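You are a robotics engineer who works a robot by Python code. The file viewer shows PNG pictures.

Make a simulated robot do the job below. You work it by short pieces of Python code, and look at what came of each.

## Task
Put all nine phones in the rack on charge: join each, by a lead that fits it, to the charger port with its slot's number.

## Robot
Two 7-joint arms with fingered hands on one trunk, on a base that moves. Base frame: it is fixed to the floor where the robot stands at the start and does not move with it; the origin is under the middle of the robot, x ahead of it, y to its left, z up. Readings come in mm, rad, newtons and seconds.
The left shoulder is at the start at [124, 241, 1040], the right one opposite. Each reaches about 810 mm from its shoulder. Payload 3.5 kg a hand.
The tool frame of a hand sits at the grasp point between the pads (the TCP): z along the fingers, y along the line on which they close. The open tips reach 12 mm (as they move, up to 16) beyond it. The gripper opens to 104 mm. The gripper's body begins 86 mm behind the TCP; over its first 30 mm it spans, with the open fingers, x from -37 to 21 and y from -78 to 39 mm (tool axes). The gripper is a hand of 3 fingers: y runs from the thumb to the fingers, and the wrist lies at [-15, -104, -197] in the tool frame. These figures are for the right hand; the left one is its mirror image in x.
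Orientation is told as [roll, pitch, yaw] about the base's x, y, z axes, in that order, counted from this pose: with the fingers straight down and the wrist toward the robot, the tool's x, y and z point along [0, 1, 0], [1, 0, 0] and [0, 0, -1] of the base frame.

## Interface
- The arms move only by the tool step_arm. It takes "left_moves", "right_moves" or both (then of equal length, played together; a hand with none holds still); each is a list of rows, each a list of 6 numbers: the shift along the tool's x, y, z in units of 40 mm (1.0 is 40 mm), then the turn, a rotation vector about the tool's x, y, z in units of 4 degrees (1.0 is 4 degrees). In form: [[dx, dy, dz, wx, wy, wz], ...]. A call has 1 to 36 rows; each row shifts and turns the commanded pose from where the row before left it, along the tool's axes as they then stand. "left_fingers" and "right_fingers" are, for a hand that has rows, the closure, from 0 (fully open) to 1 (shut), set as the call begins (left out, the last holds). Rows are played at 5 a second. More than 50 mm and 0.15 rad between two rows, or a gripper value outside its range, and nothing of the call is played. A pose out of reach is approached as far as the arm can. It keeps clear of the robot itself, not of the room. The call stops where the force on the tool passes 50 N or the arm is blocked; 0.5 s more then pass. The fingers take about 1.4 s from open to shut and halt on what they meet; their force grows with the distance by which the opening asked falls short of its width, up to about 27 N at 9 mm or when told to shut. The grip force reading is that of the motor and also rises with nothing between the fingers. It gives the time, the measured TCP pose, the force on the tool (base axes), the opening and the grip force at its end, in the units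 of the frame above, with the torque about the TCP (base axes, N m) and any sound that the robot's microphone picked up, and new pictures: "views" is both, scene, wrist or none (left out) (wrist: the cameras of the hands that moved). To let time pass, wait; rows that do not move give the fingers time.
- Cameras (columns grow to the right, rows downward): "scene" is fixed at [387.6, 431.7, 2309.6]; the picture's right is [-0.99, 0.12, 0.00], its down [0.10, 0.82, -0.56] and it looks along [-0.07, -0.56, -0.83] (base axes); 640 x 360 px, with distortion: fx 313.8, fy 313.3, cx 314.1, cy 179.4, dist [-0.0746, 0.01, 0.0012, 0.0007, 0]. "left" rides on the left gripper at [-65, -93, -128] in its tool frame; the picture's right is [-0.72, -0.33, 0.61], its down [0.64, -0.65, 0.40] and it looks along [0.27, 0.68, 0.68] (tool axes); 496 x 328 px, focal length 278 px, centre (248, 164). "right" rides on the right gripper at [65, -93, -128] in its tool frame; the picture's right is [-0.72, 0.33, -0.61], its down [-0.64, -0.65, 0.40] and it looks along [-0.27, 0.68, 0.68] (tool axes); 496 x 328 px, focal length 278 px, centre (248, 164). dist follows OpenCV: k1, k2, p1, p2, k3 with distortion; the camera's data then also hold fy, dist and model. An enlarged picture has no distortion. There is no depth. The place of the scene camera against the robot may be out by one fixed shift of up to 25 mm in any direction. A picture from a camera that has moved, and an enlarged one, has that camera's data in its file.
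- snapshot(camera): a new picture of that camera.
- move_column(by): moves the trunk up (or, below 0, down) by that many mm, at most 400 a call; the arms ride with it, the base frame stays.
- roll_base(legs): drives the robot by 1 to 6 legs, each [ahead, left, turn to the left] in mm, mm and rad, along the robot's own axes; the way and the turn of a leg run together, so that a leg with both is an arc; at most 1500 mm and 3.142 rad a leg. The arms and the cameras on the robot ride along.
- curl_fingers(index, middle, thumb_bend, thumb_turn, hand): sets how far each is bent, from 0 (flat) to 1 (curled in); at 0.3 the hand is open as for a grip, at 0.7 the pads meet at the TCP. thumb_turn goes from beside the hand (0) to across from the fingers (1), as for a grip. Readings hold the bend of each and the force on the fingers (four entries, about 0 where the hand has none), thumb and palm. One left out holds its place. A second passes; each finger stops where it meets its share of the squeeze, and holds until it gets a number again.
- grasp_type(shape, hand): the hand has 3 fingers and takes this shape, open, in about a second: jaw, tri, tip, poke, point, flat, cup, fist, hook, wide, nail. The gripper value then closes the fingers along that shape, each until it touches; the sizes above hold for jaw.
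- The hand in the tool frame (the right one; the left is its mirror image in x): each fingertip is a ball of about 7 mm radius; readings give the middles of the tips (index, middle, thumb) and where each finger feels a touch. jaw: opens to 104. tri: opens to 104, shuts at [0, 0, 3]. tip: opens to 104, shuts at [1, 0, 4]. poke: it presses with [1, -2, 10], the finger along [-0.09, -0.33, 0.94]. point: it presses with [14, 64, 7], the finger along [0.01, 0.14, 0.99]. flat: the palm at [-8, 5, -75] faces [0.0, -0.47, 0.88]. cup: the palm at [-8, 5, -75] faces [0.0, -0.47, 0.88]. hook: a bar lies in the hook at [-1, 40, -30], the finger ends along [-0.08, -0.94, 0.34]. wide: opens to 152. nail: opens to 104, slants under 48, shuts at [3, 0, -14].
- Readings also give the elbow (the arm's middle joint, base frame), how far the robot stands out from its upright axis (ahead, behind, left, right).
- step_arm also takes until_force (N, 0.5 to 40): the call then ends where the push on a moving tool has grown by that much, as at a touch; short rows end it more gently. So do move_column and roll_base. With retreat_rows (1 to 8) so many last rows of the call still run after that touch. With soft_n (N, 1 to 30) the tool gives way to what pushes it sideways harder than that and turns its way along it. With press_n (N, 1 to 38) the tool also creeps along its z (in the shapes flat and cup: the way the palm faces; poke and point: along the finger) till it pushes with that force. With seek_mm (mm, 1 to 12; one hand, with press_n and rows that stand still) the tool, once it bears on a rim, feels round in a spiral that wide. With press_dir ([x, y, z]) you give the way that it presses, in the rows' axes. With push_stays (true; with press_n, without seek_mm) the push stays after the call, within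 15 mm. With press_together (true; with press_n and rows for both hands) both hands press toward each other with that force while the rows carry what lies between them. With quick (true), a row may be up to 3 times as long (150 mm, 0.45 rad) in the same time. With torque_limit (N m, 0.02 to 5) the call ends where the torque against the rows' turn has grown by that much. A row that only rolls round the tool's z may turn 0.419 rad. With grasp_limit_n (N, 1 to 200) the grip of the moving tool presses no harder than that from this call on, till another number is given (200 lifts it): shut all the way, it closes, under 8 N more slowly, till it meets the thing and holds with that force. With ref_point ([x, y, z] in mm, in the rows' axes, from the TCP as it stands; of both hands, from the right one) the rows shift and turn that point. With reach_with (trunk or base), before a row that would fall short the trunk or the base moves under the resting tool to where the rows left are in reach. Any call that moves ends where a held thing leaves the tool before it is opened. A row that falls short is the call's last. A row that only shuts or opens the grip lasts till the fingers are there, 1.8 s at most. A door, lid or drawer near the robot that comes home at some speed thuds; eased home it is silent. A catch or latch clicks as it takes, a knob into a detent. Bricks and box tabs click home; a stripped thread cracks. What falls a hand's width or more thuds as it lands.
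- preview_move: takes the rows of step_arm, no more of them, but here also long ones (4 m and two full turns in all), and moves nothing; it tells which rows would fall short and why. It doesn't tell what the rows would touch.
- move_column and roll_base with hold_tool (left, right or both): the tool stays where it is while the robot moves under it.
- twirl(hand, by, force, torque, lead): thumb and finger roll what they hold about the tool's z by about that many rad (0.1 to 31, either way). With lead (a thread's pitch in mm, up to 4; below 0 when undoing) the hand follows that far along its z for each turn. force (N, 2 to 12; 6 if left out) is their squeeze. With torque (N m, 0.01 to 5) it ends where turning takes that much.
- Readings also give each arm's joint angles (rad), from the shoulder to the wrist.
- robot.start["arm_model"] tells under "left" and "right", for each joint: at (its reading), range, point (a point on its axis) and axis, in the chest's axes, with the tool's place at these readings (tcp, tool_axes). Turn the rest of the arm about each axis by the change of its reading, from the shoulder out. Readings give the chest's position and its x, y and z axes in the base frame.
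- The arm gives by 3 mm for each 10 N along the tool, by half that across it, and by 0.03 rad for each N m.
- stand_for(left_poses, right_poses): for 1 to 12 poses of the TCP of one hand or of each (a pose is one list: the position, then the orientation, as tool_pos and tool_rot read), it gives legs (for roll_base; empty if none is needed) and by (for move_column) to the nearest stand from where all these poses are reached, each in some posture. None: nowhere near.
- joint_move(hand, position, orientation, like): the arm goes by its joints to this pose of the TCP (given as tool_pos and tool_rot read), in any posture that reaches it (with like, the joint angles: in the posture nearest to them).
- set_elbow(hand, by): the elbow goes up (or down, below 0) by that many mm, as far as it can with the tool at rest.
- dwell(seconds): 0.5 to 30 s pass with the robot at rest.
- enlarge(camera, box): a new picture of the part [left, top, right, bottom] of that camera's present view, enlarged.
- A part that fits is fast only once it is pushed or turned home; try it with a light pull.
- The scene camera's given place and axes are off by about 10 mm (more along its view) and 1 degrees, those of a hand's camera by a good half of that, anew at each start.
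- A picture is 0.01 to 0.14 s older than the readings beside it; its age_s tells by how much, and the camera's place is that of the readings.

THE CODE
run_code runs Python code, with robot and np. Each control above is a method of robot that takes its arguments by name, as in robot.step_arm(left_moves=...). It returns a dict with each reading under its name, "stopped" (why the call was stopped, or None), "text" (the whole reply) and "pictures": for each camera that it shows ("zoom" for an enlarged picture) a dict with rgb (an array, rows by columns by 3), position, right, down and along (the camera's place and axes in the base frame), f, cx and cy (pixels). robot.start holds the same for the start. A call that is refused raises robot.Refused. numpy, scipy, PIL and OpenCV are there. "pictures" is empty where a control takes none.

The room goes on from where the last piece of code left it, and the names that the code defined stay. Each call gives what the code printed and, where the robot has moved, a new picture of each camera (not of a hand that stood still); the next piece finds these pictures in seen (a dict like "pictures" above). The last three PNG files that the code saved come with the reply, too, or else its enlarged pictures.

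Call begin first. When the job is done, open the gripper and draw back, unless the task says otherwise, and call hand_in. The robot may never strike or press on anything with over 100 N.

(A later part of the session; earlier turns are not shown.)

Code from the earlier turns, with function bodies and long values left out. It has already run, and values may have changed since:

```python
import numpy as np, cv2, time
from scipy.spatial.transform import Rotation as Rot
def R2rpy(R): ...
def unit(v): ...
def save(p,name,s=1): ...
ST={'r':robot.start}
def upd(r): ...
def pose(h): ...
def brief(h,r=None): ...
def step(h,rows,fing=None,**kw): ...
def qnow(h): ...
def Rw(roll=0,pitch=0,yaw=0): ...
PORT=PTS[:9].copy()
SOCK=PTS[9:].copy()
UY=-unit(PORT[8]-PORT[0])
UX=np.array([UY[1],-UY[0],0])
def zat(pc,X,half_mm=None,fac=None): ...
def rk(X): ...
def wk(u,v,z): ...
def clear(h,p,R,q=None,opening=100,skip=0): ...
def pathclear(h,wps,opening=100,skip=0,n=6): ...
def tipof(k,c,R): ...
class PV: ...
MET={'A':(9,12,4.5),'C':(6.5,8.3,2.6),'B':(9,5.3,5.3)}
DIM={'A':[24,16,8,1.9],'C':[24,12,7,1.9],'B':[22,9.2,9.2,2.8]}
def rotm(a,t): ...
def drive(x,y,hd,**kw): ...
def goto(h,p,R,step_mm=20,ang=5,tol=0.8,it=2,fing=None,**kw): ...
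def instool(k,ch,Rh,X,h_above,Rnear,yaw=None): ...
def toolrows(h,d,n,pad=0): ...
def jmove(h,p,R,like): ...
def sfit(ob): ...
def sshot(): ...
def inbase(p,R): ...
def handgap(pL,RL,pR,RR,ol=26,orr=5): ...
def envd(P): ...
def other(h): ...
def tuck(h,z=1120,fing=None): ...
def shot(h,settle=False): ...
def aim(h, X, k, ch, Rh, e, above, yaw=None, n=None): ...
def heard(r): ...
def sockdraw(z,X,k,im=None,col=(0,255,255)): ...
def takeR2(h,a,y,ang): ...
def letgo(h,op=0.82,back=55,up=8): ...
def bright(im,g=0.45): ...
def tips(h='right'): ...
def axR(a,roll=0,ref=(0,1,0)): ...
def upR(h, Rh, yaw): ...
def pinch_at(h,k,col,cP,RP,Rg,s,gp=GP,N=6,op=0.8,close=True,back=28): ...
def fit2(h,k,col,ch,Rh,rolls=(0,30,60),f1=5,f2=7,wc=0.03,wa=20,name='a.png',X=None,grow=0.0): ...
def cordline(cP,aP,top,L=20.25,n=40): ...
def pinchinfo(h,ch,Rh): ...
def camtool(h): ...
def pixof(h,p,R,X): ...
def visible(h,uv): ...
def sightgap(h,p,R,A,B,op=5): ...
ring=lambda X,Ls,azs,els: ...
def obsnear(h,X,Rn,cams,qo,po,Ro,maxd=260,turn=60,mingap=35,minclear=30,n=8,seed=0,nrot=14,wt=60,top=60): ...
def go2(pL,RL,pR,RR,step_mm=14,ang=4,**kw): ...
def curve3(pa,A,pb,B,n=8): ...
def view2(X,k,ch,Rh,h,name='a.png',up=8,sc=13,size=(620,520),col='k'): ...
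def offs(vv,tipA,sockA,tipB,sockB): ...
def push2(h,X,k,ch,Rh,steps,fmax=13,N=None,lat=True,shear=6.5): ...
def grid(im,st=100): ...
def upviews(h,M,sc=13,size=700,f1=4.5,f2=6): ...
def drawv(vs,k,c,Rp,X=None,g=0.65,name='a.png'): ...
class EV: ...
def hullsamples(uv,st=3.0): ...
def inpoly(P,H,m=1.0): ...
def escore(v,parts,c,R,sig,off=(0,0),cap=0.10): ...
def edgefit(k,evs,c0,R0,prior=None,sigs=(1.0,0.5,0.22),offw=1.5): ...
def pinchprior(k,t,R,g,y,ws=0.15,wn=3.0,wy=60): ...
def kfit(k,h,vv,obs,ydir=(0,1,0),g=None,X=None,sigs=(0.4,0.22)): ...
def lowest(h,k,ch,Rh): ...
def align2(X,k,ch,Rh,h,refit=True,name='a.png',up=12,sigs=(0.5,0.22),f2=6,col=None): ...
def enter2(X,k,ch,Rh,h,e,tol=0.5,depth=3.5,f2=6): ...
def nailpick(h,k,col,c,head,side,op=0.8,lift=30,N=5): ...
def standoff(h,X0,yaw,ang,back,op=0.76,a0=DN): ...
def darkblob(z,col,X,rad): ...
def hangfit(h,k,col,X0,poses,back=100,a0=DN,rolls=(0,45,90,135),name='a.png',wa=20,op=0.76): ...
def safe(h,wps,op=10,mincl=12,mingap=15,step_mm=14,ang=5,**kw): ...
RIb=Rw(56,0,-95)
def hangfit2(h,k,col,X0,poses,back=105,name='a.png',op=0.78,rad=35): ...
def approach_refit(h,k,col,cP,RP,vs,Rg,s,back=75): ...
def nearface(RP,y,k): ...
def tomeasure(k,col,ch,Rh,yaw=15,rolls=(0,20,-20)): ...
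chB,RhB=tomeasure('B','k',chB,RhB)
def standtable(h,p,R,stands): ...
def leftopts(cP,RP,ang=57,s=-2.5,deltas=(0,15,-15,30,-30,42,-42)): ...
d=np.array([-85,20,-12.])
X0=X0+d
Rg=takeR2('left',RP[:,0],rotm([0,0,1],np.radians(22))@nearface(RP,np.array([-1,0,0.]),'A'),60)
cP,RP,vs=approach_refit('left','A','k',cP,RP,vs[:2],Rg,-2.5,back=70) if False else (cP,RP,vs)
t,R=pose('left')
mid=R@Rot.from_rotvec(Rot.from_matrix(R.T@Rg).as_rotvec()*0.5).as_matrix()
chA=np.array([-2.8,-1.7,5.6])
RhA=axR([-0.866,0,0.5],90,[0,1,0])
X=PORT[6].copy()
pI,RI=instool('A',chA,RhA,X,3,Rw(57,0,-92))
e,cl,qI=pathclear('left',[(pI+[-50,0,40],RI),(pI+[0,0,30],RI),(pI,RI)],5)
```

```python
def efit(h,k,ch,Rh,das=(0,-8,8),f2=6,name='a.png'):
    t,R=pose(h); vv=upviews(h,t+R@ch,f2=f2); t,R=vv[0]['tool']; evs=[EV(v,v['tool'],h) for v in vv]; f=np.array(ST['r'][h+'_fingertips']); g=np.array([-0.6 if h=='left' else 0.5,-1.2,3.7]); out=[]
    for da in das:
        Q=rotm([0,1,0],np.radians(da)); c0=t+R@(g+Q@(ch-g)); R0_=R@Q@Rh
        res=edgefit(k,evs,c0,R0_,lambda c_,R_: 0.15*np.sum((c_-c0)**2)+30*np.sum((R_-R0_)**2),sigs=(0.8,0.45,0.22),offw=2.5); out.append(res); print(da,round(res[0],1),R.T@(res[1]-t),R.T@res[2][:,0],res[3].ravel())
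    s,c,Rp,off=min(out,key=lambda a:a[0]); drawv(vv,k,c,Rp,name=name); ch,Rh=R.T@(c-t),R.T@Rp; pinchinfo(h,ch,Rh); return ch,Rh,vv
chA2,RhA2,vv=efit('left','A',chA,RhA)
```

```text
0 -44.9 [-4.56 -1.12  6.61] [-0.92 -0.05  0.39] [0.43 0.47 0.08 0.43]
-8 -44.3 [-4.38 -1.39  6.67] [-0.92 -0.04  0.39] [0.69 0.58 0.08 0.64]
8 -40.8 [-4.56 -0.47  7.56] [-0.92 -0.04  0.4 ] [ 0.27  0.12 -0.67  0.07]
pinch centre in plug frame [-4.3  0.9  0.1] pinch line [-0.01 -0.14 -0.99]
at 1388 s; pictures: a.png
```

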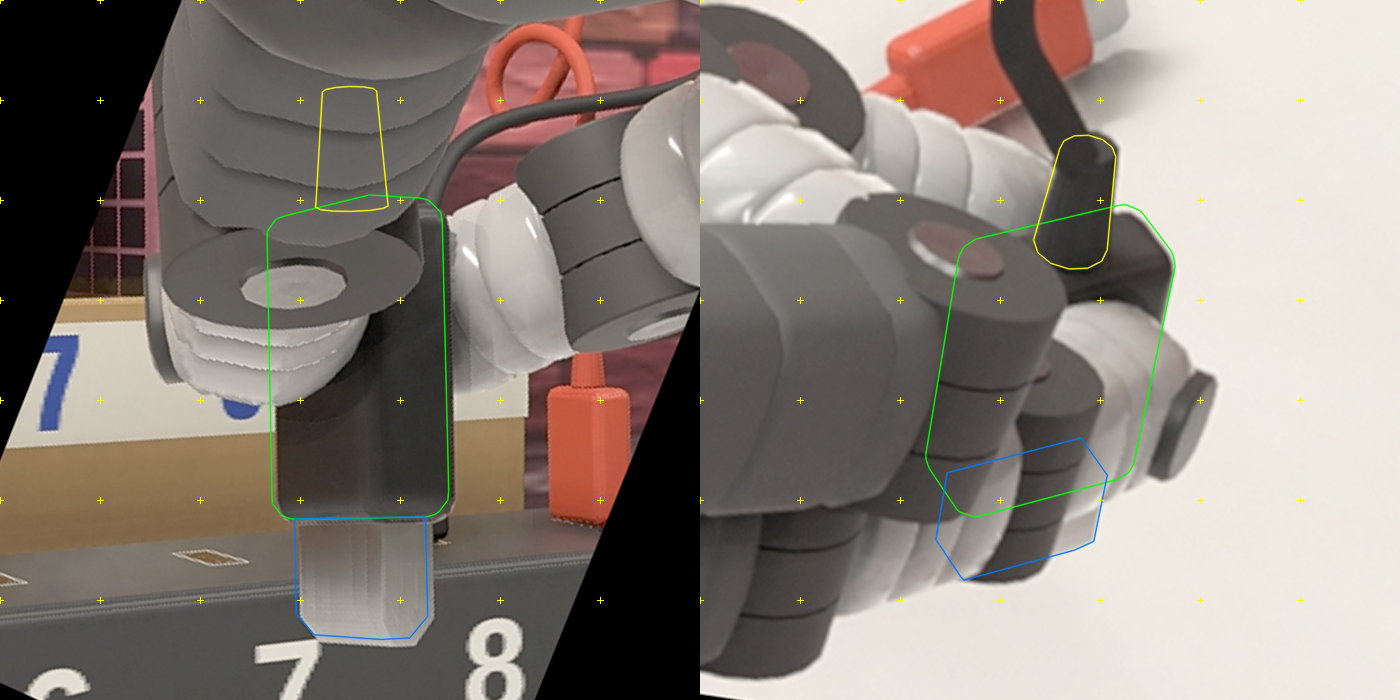

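```python
chA,RhA=chA2,RhA2; pI,RI=instool('A',chA,RhA,X,3,pose('left')[1]); e,cl,qI=pathclear('left',[(pI+[-50,0,40],RI),(pI+[0,0,30],RI),(pI,RI)],5); print(e,cl,qI,clear('left',pI-[0,0,13],RI,None,5))
oo=obsnear('right',X,pose('right')[1],ring(X,(230,260),(-50,-60,-68),(20,25)),qI,pI,RI,turn=60,mingap=45,maxd=165,minclear=30,top=100,n=8,wt=150)
for p,R in oo: print(np.round(envd(np.array([p+R@tipof('B',chB,RhB)])),1),end=' ')
```

```text
1.5269607153546527e-05 20.208244522809423 [ 0.97  0.1  -1.12  1.05  0.36 -0.22 -0.83] 7.208244522809423
0 score 2.39 [ 765. -788.  897.] [ 12. -18.  20.] cam [-144. -179.  107.] turn 24 sep 82 gap 116 112 cl 39 jm 0.86 pix [96. 60.] d 162
1 score 2.36 [ 784. -782.  906.] [  1. -28.  30.] cam [-144. -179.   84.] turn 34 sep 82 gap 107 104 cl 39 jm 0.84 pix [96. 60.] d 156
2 score 2.35 [ 752. -777.  905.] [ 37. -27.   8.] cam [-163. -203.   95.] turn 19 sep 82 gap 105 100 cl 38 jm 0.8 pix [ 96. 150.] d 153
3 score 2.33 [ 748. -783.  922.] [ 32. -23.  10.] cam [-163. -203.  121.] turn 17 sep 82 gap 107 102 cl 49 jm 0.87 pix [ 96. 150.] d 161
4 score 2.32 [ 780. -787.  921.] [ -1. -23.  31.] cam [-144. -179.  107.] turn 35 sep 82 gap 109 107 cl 44 jm 0.87 pix [96. 60.] d 162
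5 score 2.32 [ 762. -776.  925.] [ 23. -35.  20.] cam [-163. -203.   95.] turn 24 sep 82 gap 100 95 cl 44 jm 0.81 pix [ 96. 150.] d 153
6 score 2.31 [ 750. -749.  950.] [ 42. -33.  13.] cam [-163. -203.  121.] turn 20 sep 82 gap 70 69 cl 42 jm 0.75 pix [136. 220.] d 137
7 score 2.29 [ 759. -780.  941.] [ 20. -31.  22.] cam [-163. -203.  121.] turn 22 sep 82 gap 102 98 cl 56 jm 0.87 pix [ 96. 150.] d 161
32 {'turn': 360, 'clear': 338, 'gap': 8, 'far': 42}
[32.4] [33.1] [28.1] [36.1] [48.] [30.4] [39.4] [42.3]
at 1388 s; pictures: none, as the robot has not moved
```

```python
def go2s(pL,RL,pR,RR,**kw):
    for h,p,R in (('left',pL,RL),('right',pR,RR)):
        e,cl,q=pathclear(h,[(p,R)],10)
        if e>4 or cl<10: raise RuntimeError(f'{h}: err {e:.1f} clear {cl:.0f}')
    g=handgap(pL,RL,pR,RR,10,10)[0]
    if g<15: raise RuntimeError(f'gap {g:.0f}')
    r=go2(pL,RL,pR,RR,**kw)
    if r['stopped']: raise RuntimeError(r['stopped'])
    return r
pO,RO=oo[3]
go2s(pI+[-90,20,25],RI,pO+[-70,25,50],RO,step_mm=10,ang=3); go2s(pI+[0,0,22],RI,pO,RO,step_mm=8); r=goto('left',pI+[0,0,7],RI,5,it=1); print(tips('left'),tips())
e,chA,RhA,vv=align2(X,'A',chA,RhA,'left')
```

```text
([[-0.8, 8.0, 5.3], [9.3, -2.1, -58.0], [-0.3, -9.7, 3.1]], 0.2, [6.9, 0.0, 0.1, 0.0, 6.9, 0.0], [[-0.9, 3.0, 3.9], None, [-1.0, -5.2, 4.4]]) ([[2.1, 4.8, 3.2], [-9.1, -3.2, -56.0], [0.2, -8.2, 2.5]], 0.1, [4.9, 0.1, 0.0, 0.0, 5.0, 0.1], [[0.6, 3.7, 3.8], None, [0.4, -5.6, 3.3]])
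to socket [ 0.74  0.65 -8.83] readings [ 0.4  0.9 -8.6] lean [-0.2 -0.8] yaw 0.4 score -70 [([0.15, 0.09], 0.85), ([0.4, 0.57], 0.96)] shift [-0.2  0.3  0.3]
at 1396 s; pictures: scene, right, left, a.png
```

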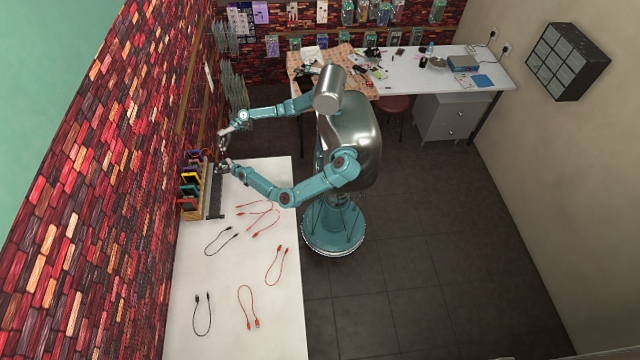

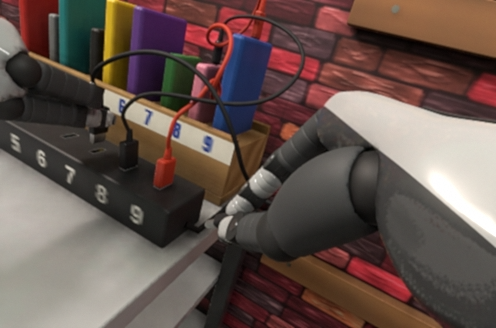

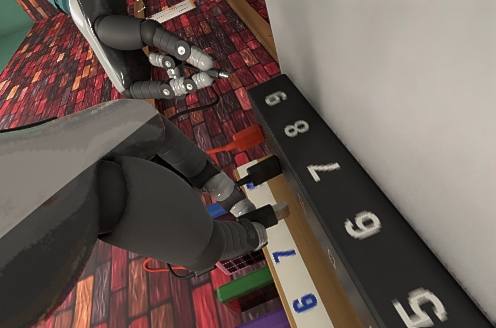

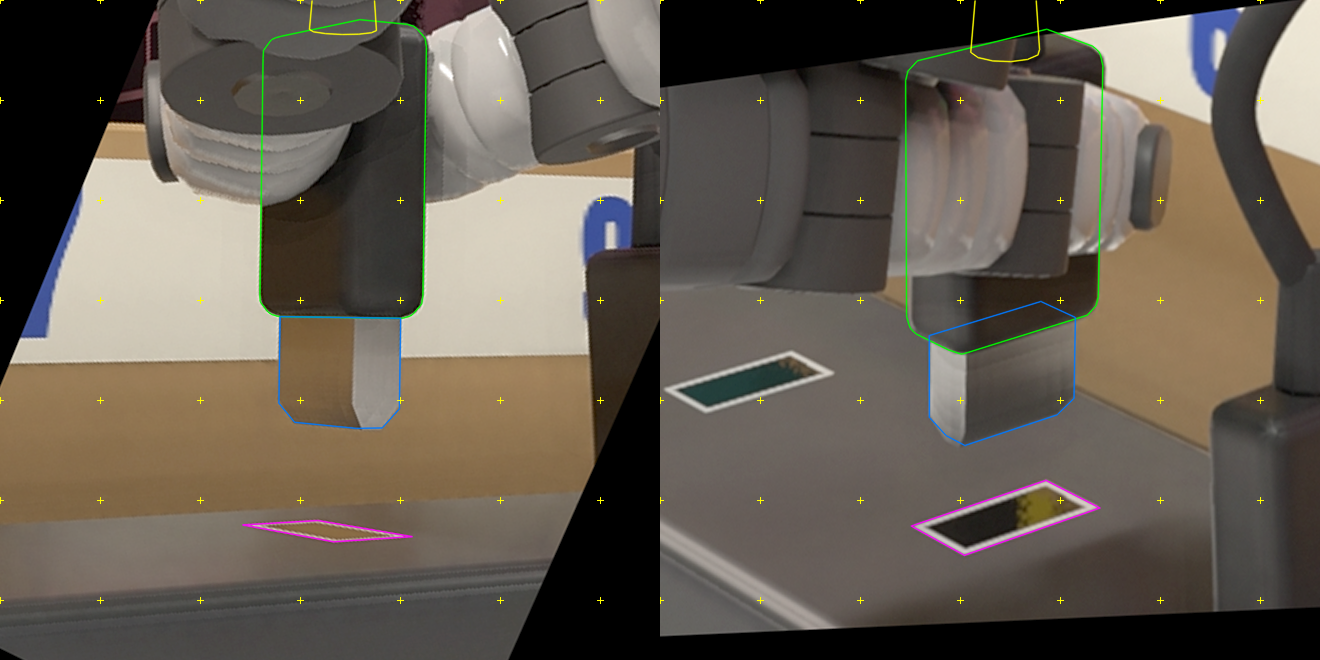

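```python
def push3(h,X,k,ch,Rh,steps,fmax=13,N=None,ref=(0,0),shear=6.5):
    for dz in steps:
        t,R=pose(h); off=(rk(t+R@tipof(k,ch,Rh))-rk(X))[:2]-ref; c=-np.clip(0.5*off*(np.abs(off)>0.8),-0.8,0.8); d=UX*c[0]+UY*c[1]+[0,0,-dz]
        r=step(h,toolrows(h,d,2,0),**({} if N is None else dict(grasp_limit_n=N))); t,R=pose(h); F=np.array(r[h+'_wrist_force']); f=np.array(r[h+'_fingertips']); ff=r[h+'_finger forces']
        print('tip',np.round(rk(t+R@tipof(k,ch,Rh))-rk(X),1),'F',F,'ff',ff[0],ff[1],ff[4],f[0],f[2],r['stopped'],heard(r))
        if heard(r): return True
        if F[2]>fmax or r['stopped'] or (r[h+'_shape']=='tip' and abs(f[0,0]-f[2,0])>shear): break
    return False
ok,chA,RhA=enter2(X,'A',chA,RhA,'left',e)
if ok:
    ok=push3('left',X,'A',chA,RhA,[2,2,2],fmax=5)
    if not ok: ok=push3('left',X,'A',chA,RhA,[2,2,2,2,2],fmax=10.5,N=11)
    vv,ims=view2(X,'A',chA,RhA,'left',name='c.png',up=10)
```

```text
to socket [-1.23 -0.18 -2.09] readings [-2.3  0.5 -1.9] lean [ 0.1 -1. ] yaw 0.8 score -63 [([0.08, -0.06], 0.0), ([-0.0, 0.65], 0.86)] shift [-0.2  0.  -0. ]
to socket [ 0.64 -1.33 -2.69] readings [-0.1 -0.5 -2. ] lean [ 0.2 -1.2] yaw 0.8 score -64 [([0.14, -0.04], 0.0), ([0.02, 0.12], 0.89)] shift [ 0.1 -0.   0. ]
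to socket [-0.07  0.02 -1.63] readings [-0.6  0.4 -1.4] lean [ 0.2 -1.2] yaw 1.2 score -62 [([0.13, -0.17], 0.0), ([0.17, 0.64], 0.71)] shift [-0.1  0.1  0.2]
tip [ 0.3 -0.4 -3.4] F [-0.8, -0.4, 2.0] ([[-0.8, 8.0, 5.3], [9.3, -2.1, -58.0], [-0.3, -9.7, 3.1]], 0.2, [6.9, 0.0, 0.1, 0.0, 6.9, 0.1], [[-1.0, 3.6, 3.7], None, [-0.8, -5.6, 3.6]]) []
tip by readings [ 0.45 -0.91 -2.95] lean [ 0.1 -1.1]
tip [-0.1 -0.4 -4.7] F [-0.1  0.2  4.1] ff 7.1 0.1 7.0 [-0.8  8.   5.3] [-0.3 -9.7  3.1] None []
tip [ 0.4 -2.  -6.4] F [ 0.1 -0.1  5.7] ff 7.1 0.0 7.1 [-0.8  8.   5.3] [  1.  -10.    2.8] None []
tip [-1.2 -2.6 -6.5] F [ 0.4 -0.9  6.6] ff 11.5 0.0 11.4 [-0.8  8.   5.3] [ 1.2 -9.2  3.3] None []
tip [ 0.5 -1.2 -6.2] F [ 0.5 -1.   6.8] ff 11.6 0.0 11.5 [-0.8  8.   5.3] [ 1.2 -9.2  3.3] None []
tip [ 1.9 -2.1 -7.1] F [-0.2 -0.8  9.2] ff 11.4 0.0 11.6 [-0.8  8.   5.3] [ 1.2 -9.2  3.3] None []
tip [-0.5 -1.5 -8.9] F [ 0.9 -1.5 10.5] ff 11.9 0.0 11.3 [-0.8  8.   5.3] [ 1.2 -9.2  3.3] None []
tip [ -0.8   0.6 -11. ] F [-0.4  0.   8.6] ff 11.7 0.1 11.1 [-0.8  8.   5.3] [ 0.4 -9.6  2.9] None ['heard: snap']
tip by readings [ -0.42   0.25 -10.94] lean [-0.5 -0.8]
at 1405 s; pictures: scene, left, a.png, b.png, c.png
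```

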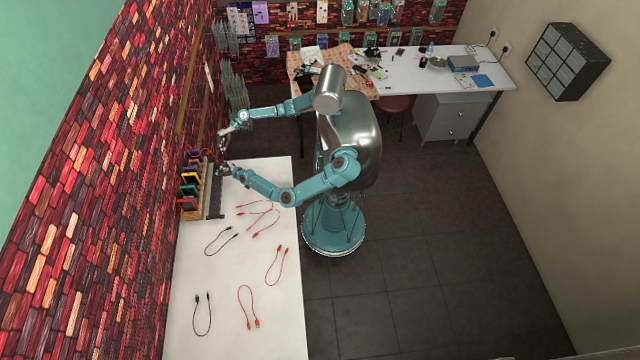

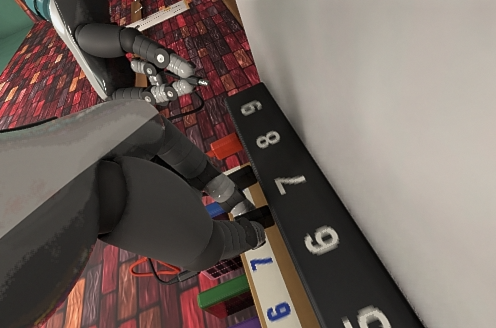

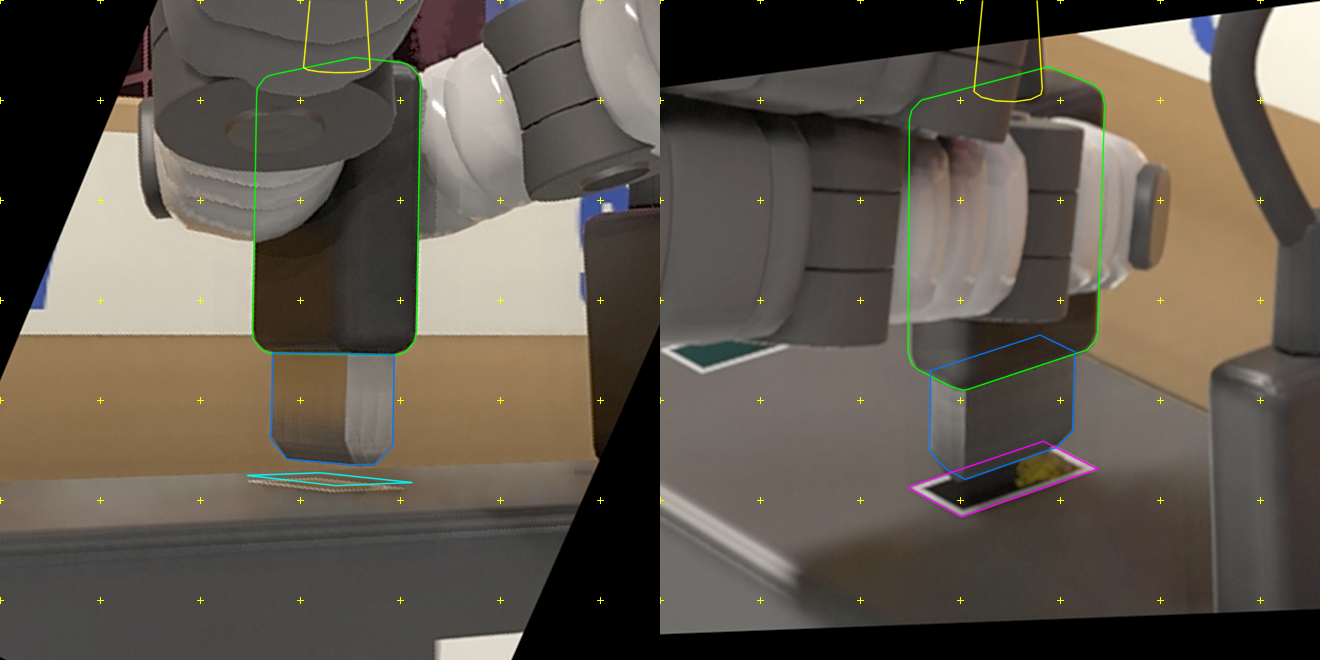

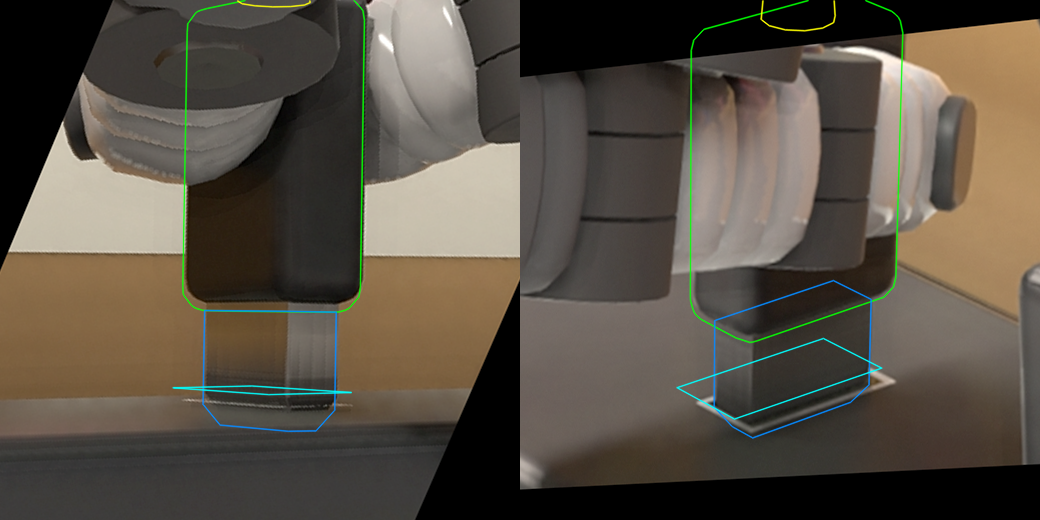

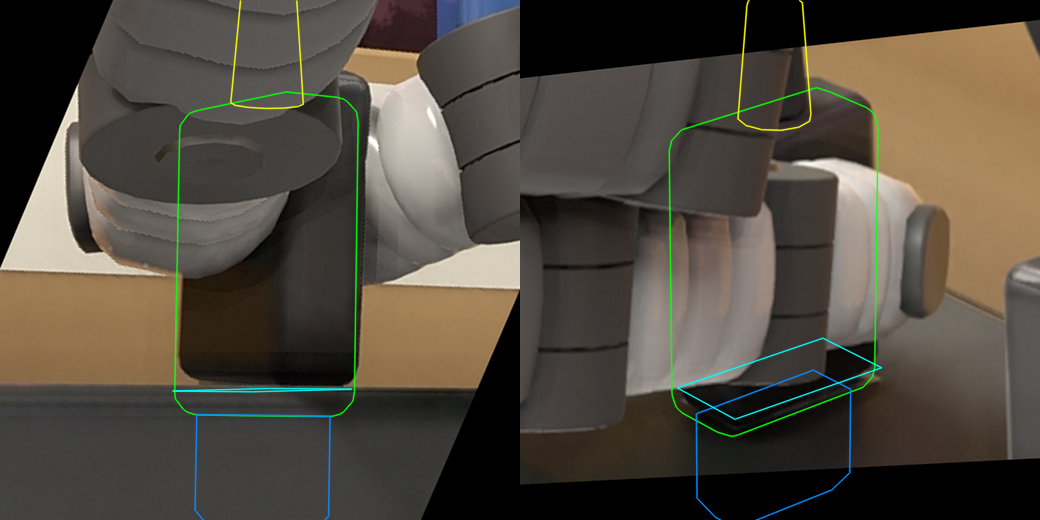

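```python
r=letgo('left',op=0.85,back=60,up=8); safe('left',[(np.array([620,-480,1020.]),pose('left')[1])]); r=tuck('left',1080)
Rs=upR('right',RhB,10)
safe('right',[(np.array([690,-750,980.]),pose('right')[1]),(np.array([670,-640,985.]),Rs)],step_mm=9,ang=3); print(tips())
drive(102,-480,0.36,hold_tool='right'); brief('right'); print(tips())
save(np.hstack([shot('left')['rgb'],zat(sshot(),wk(-30,-230,960),fac=6)['rgb'][:328]]),'a.png',1.3)
```

```text
unload [0.8, -1.5, 1.4]
left t 1410.2 pos [ 717.  -622.6  943.3] rpy [ 67.3  -2.6 -90.2] F [-0.3  0.1 -0.8] w 13.1 gf 0.1 stop None
([[2.1, 4.8, 3.2], [-9.1, -3.2, -56.0], [0.2, -8.2, 2.5]], 0.1, [5.0, 0.0, 0.0, 0.0, 5.0, 0.1], [[0.9, 4.2, 3.9], None, [0.1, -5.8, 3.5]])
base [100.4, -474.5, 0.36] None
right t 1429.7 pos [ 670.9 -639.6  982.9] rpy [-11.8   2.9  10.3] F [ 0.2  0.3 -0.7] w 0.1 gf 4.9 stop None
([[2.1, 4.8, 3.2], [-9.1, -3.2, -56.0], [0.2, -8.2, 2.5]], 0.1, [5.1, 0.1, 0.2, 0.1, 4.9, 0.0], [[1.4, 4.6, 4.8], None, [-0.3, -4.7, 2.7]])
at 1430 s; pictures: scene, right, left, a.png
```

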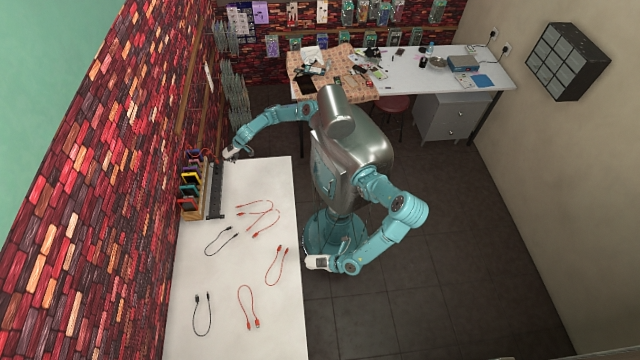

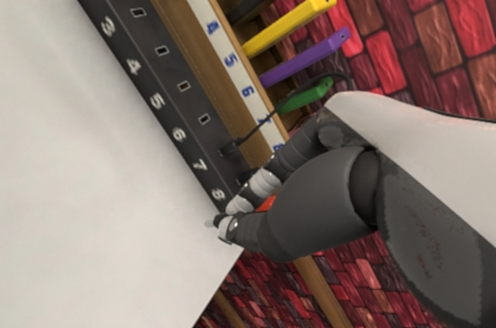

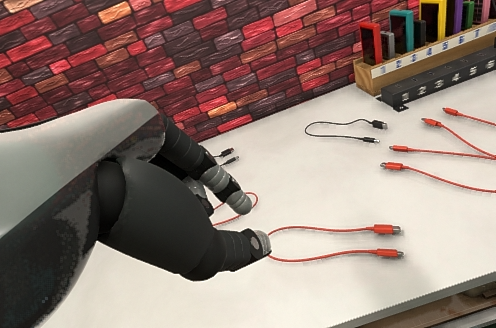

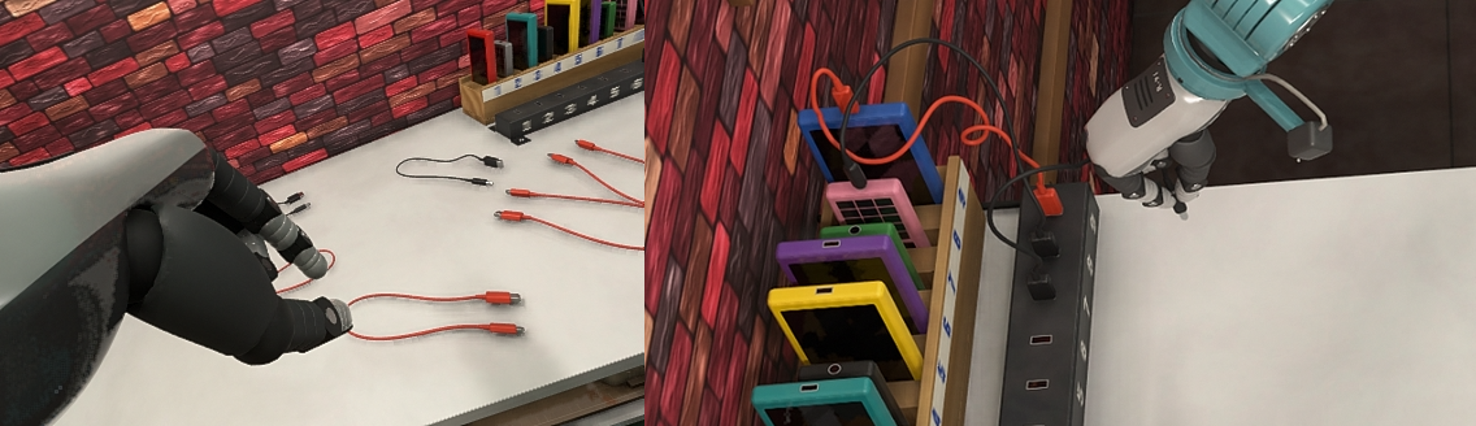

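```python
safe('left',[(np.array([560,-330,1090.]),Rw(30,-10,-50)),(np.array([660,-470,1080.]),Rw(56,0,-92))],step_mm=20)
safe('right',[(np.array([660,-625,915.]),Rs)],step_mm=9)
chB,RhB,im=fit2('right','B','k',chB,RhB,rolls=(0,20,-20),wc=0.08,wa=40); pinchinfo('right',chB,RhB)
```

```text
Traceback (most recent call last):
  File "code234", line 2, in <module>
    safe('left',[(np.array([560,-330,1090.]),Rw(30,-10,-50)),(np.array([660,-470,1080.]),Rw(56,0,-92))],step_mm=20)
    ~~~~^^^^^^^^^^^^^^^^^^^^^^^^^^^^^^^^^^^^^^^^^^^^^^^^^^^^^^^^^^^^^^^^^^^^^^^^^^^^^^^^^^^^^^^^^^^^^^^^^^^^^^^^^^^
  File "code213", line 10, in safe
    if e>4 or cl<mincl or g<mingap: raise RuntimeError(f'{h} path: err {e:.1f} clear {cl:.0f} gap {g:.0f} q {q}')
                                    ^^^^^^^^^^^^^^^^^^^^^^^^^^^^^^^^^^^^^^^^^^^^^^^^^^^^^^^^^^^^^^^^^^^^^^^^^^^^^
RuntimeError: left path: err 177.6 clear 185 gap 34 q [-1.11  2.53  1.08  1.94  0.27  0.13  0.33]
at 1430 s; pictures: none, as the robot has not moved
```

```python
print(qnow('left'),pose('left')[0])
QL=[1.0,0.53,-1.07,2.03,0.58,-0.9,-0.64]
p,R=inbase([490,120,1120],RIb); r=jmove('left',p,R,QL); brief('left'); print(qnow('left'))
safe('left',[(np.array([660,-470,1080.]),Rw(56,0,-92))],step_mm=20)
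safe('right',[(np.array([660,-625,915.]),Rs)],step_mm=9)
chB,RhB,im=fit2('right','B','k',chB,RhB,rolls=(0,20,-20),wc=0.08,wa=40); pinchinfo('right',chB,RhB)
```

```text
[-0.04  2.38 -0.62  2.18  1.08  0.56  1.12] [ 350.   -24.5 1082.7]
jm None [ 1.09  0.98 -0.9   2.3   1.   -0.87 -0.72]
left t 1432.6 pos [ 517.6 -190.5 1119.2] rpy [ 56.1   0.2 -74.4] F [-0.5  0.1  0.1] w 13.0 gf 0.0 stop None
[ 1.09  0.98 -0.9   2.3   1.   -0.87 -0.72]
-162.1 in hand [ 1.69 -0.28  8.12] axis [ 0.32 -0.06  0.95] thick [-0.95  0.05  0.32] [0.13 0.17 0.22 0.07]
-159.2 in hand [ 1.7  -0.35  7.96] axis [ 0.33 -0.06  0.94] thick [-0.92 -0.24  0.3 ] [0.17 0.18 0.29 0.04]
-155.8 in hand [ 1.65 -0.23  8.01] axis [ 0.32 -0.06  0.94] thick [-0.85  0.41  0.32] [0.14 0.16 0.13 0.01]
pinch centre in plug frame [-5.1 -1.7 -1.3] pinch line [ 0.04  1.   -0.07]
at 1438 s; pictures: scene, right, left, a.png
```

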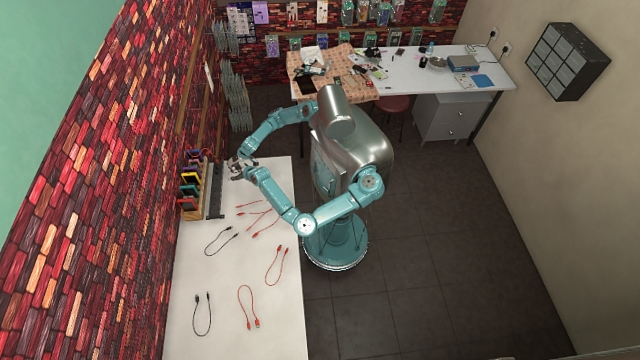

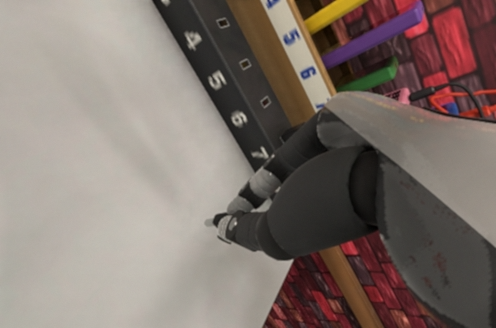

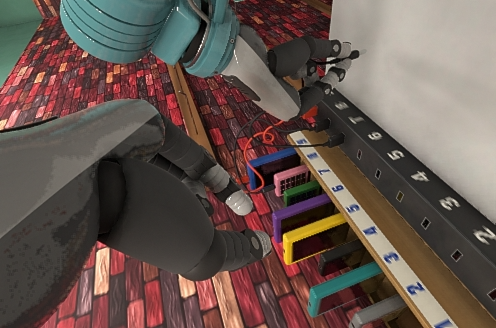

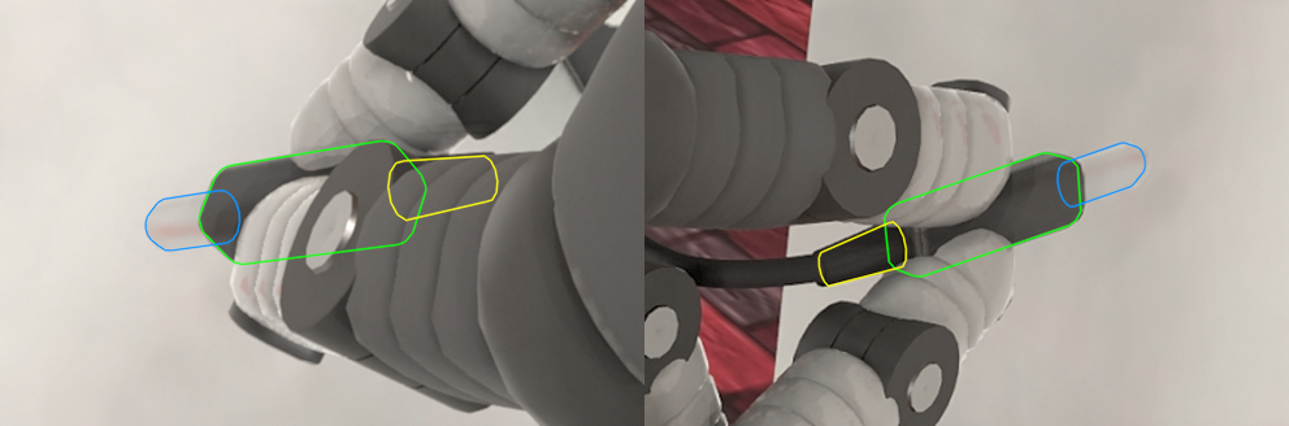

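```python
X=SOCK[6].copy(); Rs=upR('right',RhB,3); ps=X+[0,0,3]-Rs@tipof('B',chB,RhB); print([round(clear('right',ps+[0,0,dz],Rs,None,op),1) for dz,op in ((-14,5),(-10,16),(10,16))])
safe('left',[(np.array([600,-400,1080.]),Rw(56,0,-85))],step_mm=20)
safe('right',[(np.array([680,-610,1080.]),Rs),(ps+[-100,25,100],Rs),(ps+[0,10,95],Rs),(ps+[0,0,40],Rs)],step_mm=10); print(tips())
e,cl,qS=pathclear('right',[(ps,Rs)],5)
oo=obsnear('left',X,pose('left')[1],ring(X,(330,380),(12,20,28),(10,16)),qS,ps,Rs,turn=50,mingap=35,maxd=400,top=300,n=3)
```

```text
[np.float64(5.1), np.float64(8.8), np.float64(21.2)]
([[0.8, 5.9, 3.8], [-8.7, -2.5, -57.7], [-0.1, -7.9, 2.6]], 0.1, [5.1, 0.0, 0.0, 0.0, 5.1, 0.0], [[0.8, 5.1, 4.3], None, [0.1, -2.9, 4.5]])
0 score -0.67 [ 672. -573. 1071.] [ 81.  19. -98.] cam [-339.  171.   67.] turn 35 sep 15 gap 77 48 cl 169 jm 0.2 pix [360. 220.] d 232
1 score -0.88 [ 695. -534. 1101.] [ 90.  14. -80.] cam [-339.  171.   67.] turn 36 sep 15 gap 41 36 cl 157 jm 0.17 pix [330. 130.] d 238
2 score -0.89 [ 665. -580. 1056.] [ 86.  32. -98.] cam [-339.  171.   67.] turn 48 sep 15 gap 91 68 cl 167 jm 0.17 pix [360. 220.] d 232
154 {'turn': 452, 'gap': 174, 'reach': 126, 'armgap': 10}
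at 1450 s; pictures: scene, right, left
```

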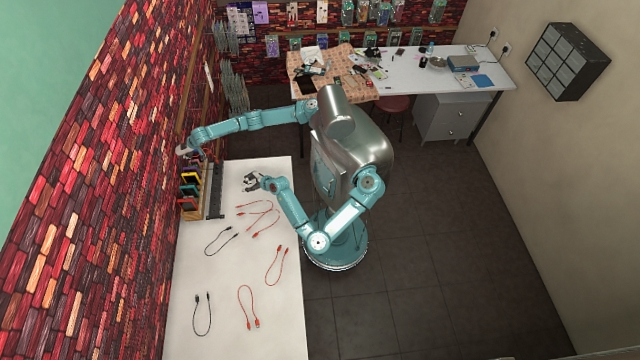

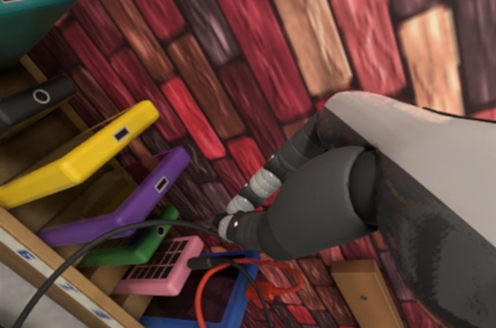

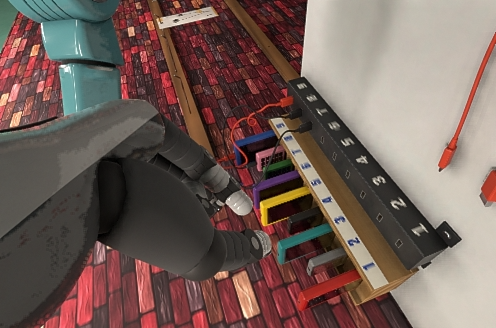

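```python
pO,RO=np.array([692,-566,1083.]),Rw(69,-8,-87); safe('left',[(pO+[-40,60,0],RO),(pO,RO)],mingap=20)
def wide2(X,k,ch,Rh,h,up=25,f1=3,f2=4):
    pl=shot(other(h),True); pr=shot(h); za=zat(pr,X+[0,0,up],fac=f1); zb=zat(pl,X+[0,0,up],fac=f2); t,R=pose(h)
    save(np.hstack([sockdraw(z,X,k,bright(PV(z,'k').draw(k,t+R@ch,R@Rh,(0,0)),0.75)) for z in (za,zb)]),'a.png',1.4); return za,zb
za,zb=wide2(X,'B',chB,RhB,'right',f1=2.5,f2=3)
```

```text
at 1454 s; pictures: scene, left, a.png
```

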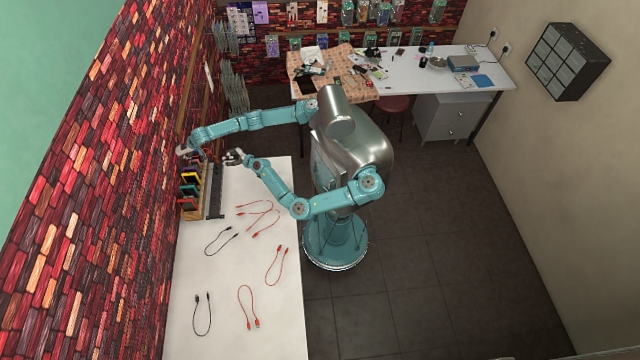

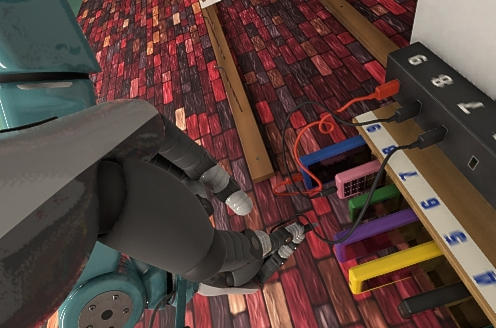

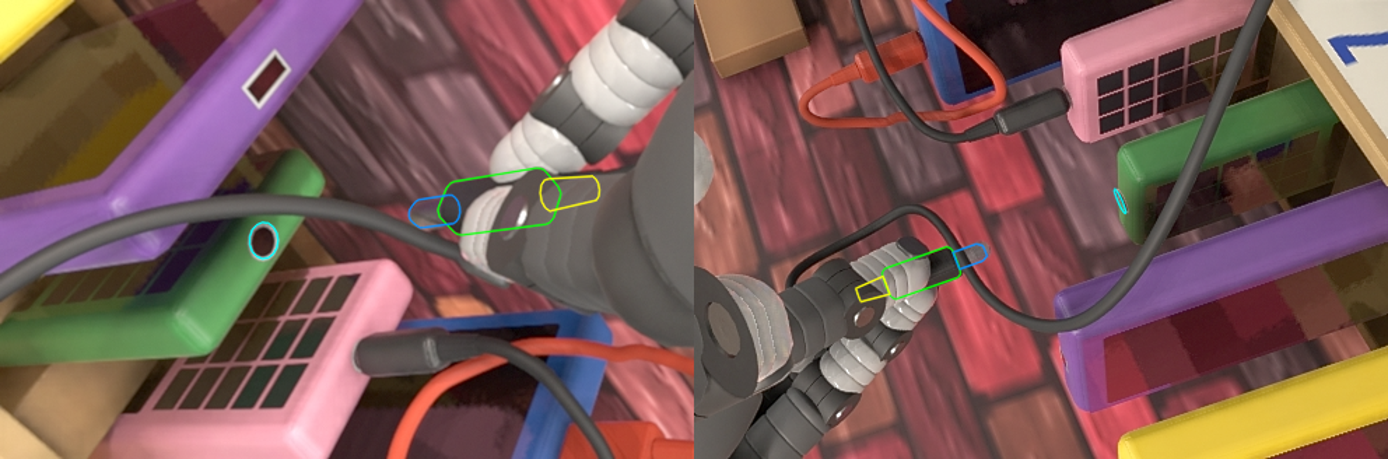

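```python
Pc=curve3(za,np.array([(0,283),(60,245),(130,218),(200,206),(270,206),(330,211),(380,224),(430,243),(470,260)])/1.4,zb,(np.array([(1262,0),(1225,90),(1190,175),(1150,255),(1110,305),(1065,325),(1020,318),(985,293),(965,268),(935,222),(910,210),(870,225),(820,256),(795,278)])-[694,0])/1.4)
print(np.array([rk(p)-rk(X) for p in Pc[::4]]).round()); t,R=pose('right'); print(rk(t+R@tipof('B',chB,RhB))-rk(X))
```

```text
[[-50.  45.  24.]
 [-46.  43.  24.]
 [-40.  41.  23.]
 [-39.  42.  30.]
 [-24.  31.  12.]
 [-32.  38.  37.]
 [ -3.  14.  -5.]
 [ 10.   3. -16.]
 [-23.  28.  44.]
 [ 40. -26. -40.]
 [ 57. -43. -55.]
 [-15.  16.  49.]
 [ 99. -89. -94.]
 [-10.   6.  51.]
 [ -8.   1.  51.]
 [ -6.  -4.  52.]
 [ -4.  -8.  53.]]
[ 0.97  0.12 42.54]
at 1454 s; pictures: none, as the robot has not moved
```

```python
r=goto('right',ps+[0,0,3],Rs,5,it=1,until_force=3); brief('right'); print(tips())
vv,ims=view2(X,'B',chB,RhB,'right',name='b.png',up=10); za,zb=wide2(X,'B',chB,RhB,'right',f1=2.5,f2=3)
```

```text
right t 1456.7 pos [ 882.6 -627.9 1020.8] rpy [-18.4  -3.2   3. ] F [-0.4  0.4 -0.2] w 0.1 gf 4.8 stop None
([[1.2, 5.9, 5.3], [-8.7, -2.5, -57.7], [-1.0, -7.6, 4.1]], 0.1, [6.4, 0.1, 0.1, 0.0, 6.3, 0.0], [[1.4, 4.9, 5.4], None, [0.2, -4.2, 3.4]])
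tip by readings [ 0.57 -0.17  4.72] lean [0.1 0.1]
at 1457 s; pictures: scene, right, b.png, a.png
```

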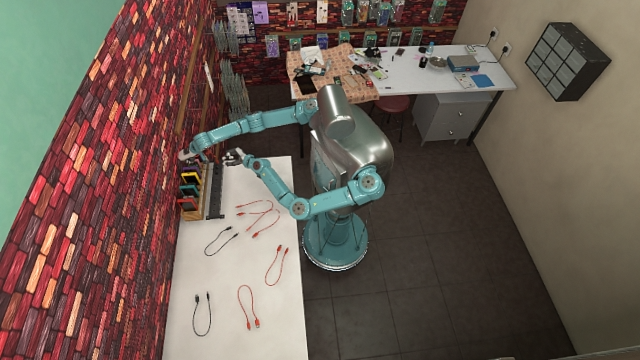

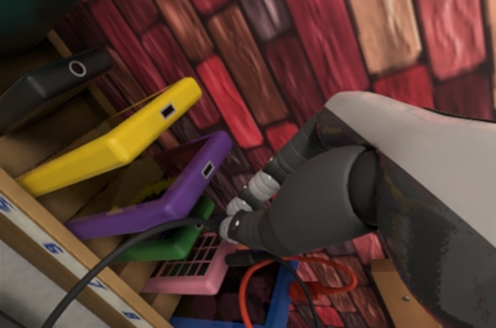

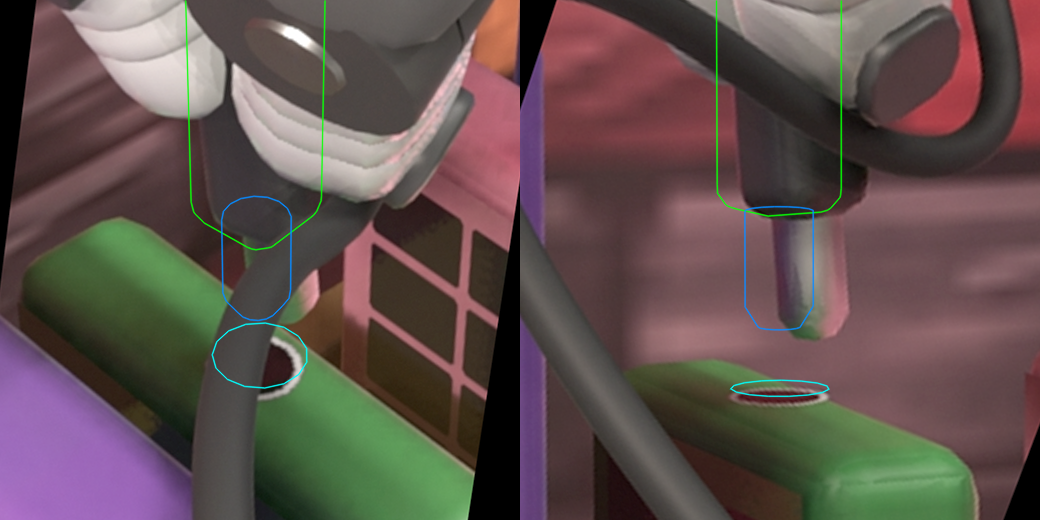

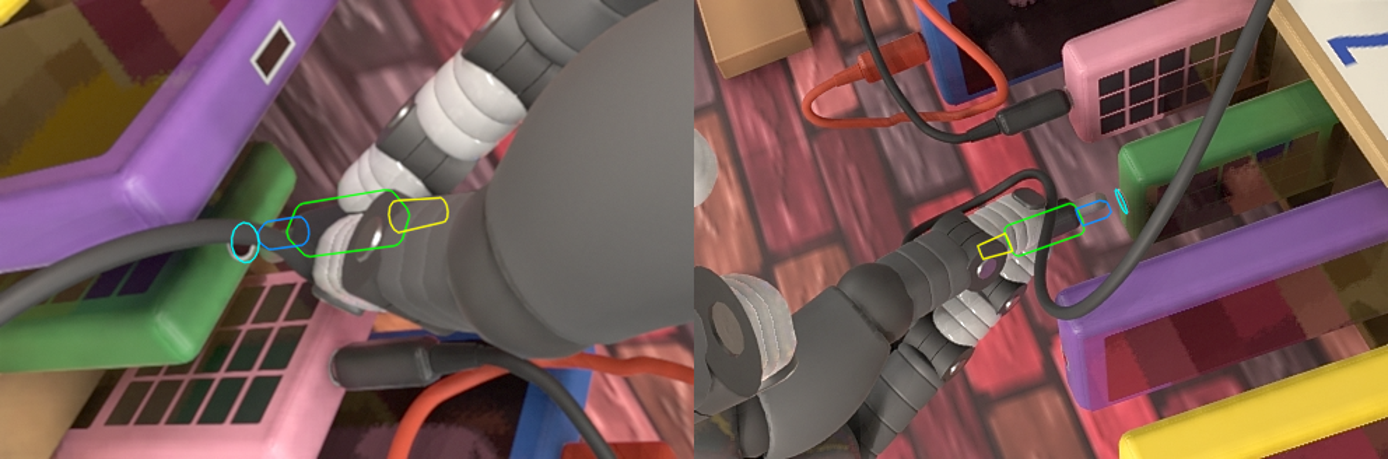

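```python
def updtip(h,k,ch,Rh,T,S,X,frac):
    t,R=pose(h); d=R.T@(T-(S-X)-t)-tipof(k,ch,Rh); tn=tipof(k,ch,Rh)+d; a=unit(tn-(ch+frac*d)); Rh=Rot.align_vectors([a],[Rh[:,0]])[0].as_matrix()@Rh; ch=tn-a*(DIM[k][0]/2+MET[k][0]); print('in-hand tip change',d.round(1),'now',ch.round(1),a); return ch,Rh
e,T,S=offs(vv,(285,298),(257,367),(294,333),(260,397)); chB,RhB=updtip('right','B',chB,RhB,T,S,X,0.45)
r,ang=aim('right',X,'B',chB,RhB,e,2.5); print(ang,tips()); vv,ims=view2(X,'B',chB,RhB,'right',up=10)
```

```text
tip to socket (u,v,z) [-0.68  3.33 -4.78] socket vs map [-0.32  0.35 -0.7 ] res [0. 0.] [0.2 0.2]
in-hand tip change [-3.2 -0.7  0.1] now [ 0.1 -0.6  7.8] [ 0.23 -0.08  0.97]
5.1745198699347945 ([[1.2, 5.9, 5.3], [-8.7, -2.5, -57.7], [-1.0, -7.6, 4.1]], 0.1, [6.3, 0.1, 0.0, 0.1, 6.4, 0.0], [[0.8, 4.8, 5.2], None, [-0.2, -4.7, 4.3]])
tip by readings [-0.62  0.21  3.67] lean [-0.3  0.1]
at 1458 s; pictures: scene, right, a.png
```

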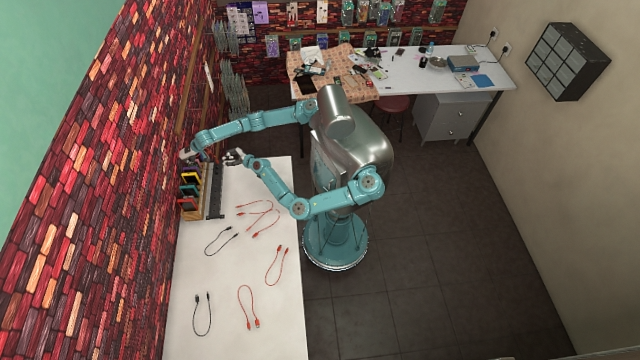

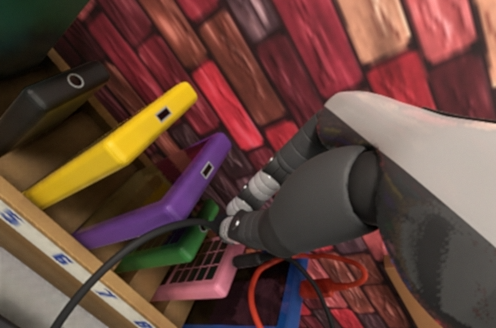

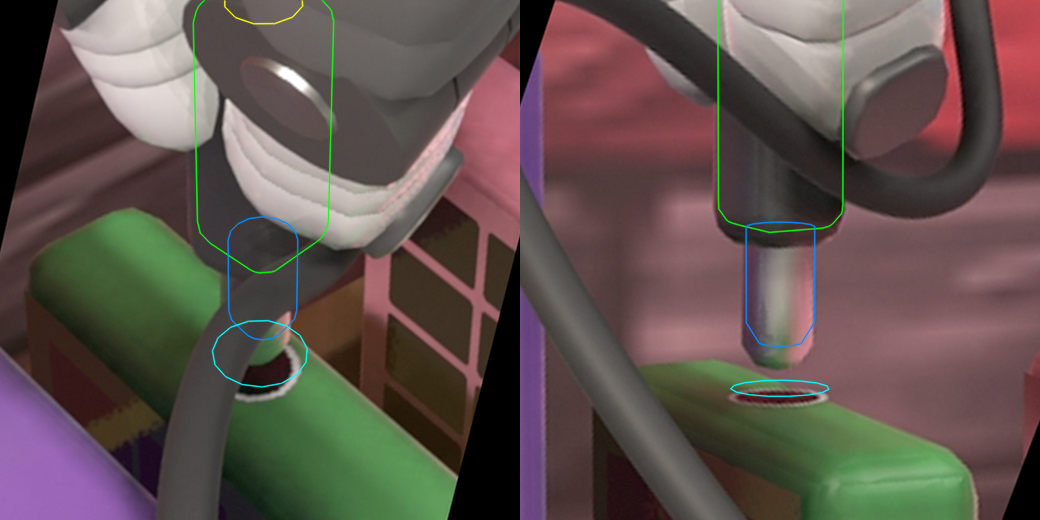

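```python
t,R=pose('right'); ref=(rk(t+R@tipof('B',chB,RhB))-rk(X))[:2]*0.5
r=step('right',toolrows('right',[0,0,-2.5],2,0)+toolrows('right',[0,0,-3],3,2)); print(r['right_wrist_force'],tips(),heard(r))
vv,ims=view2(X,'B',chB,RhB,'right',name='b.png',up=10)
if r['right_wrist_force'][2]<3.5:
    ok=push3('right',X,'B',chB,RhB,[2,2,2,2],fmax=7.5,N=9,ref=ref); vv,ims=view2(X,'B',chB,RhB,'right',up=10)
```

```text
[0.4, -0.5, 2.4] ([[1.2, 5.9, 5.3], [-8.7, -2.5, -57.7], [-1.0, -7.6, 4.1]], 0.1, [6.5, 0.0, 0.0, 0.0, 6.4, 0.0], [[1.1, 4.8, 5.4], None, [-1.3, -3.4, 3.1]]) []
tip by readings [-1.22  0.72  0.2 ] lean [-0.3  0.2]
tip [-2.6 -0.  -2.3] F [ 0.5 -0.9  3.2] ff 11.0 0.0 10.3 [2.4 4.5 4.7] [-1.5 -6.8  4.3] None []
tip [-0.2  0.8 -3.5] F [1.1 1.1 4.3] ff 10.8 0.0 10.4 [3.5 3.9 3.8] [-4.1 -7.1  3.6] None []
tip by readings [-0.11  0.69 -3.4 ] lean [-0.5  0.2]
at 1461 s; pictures: scene, right, b.png, a.png
```

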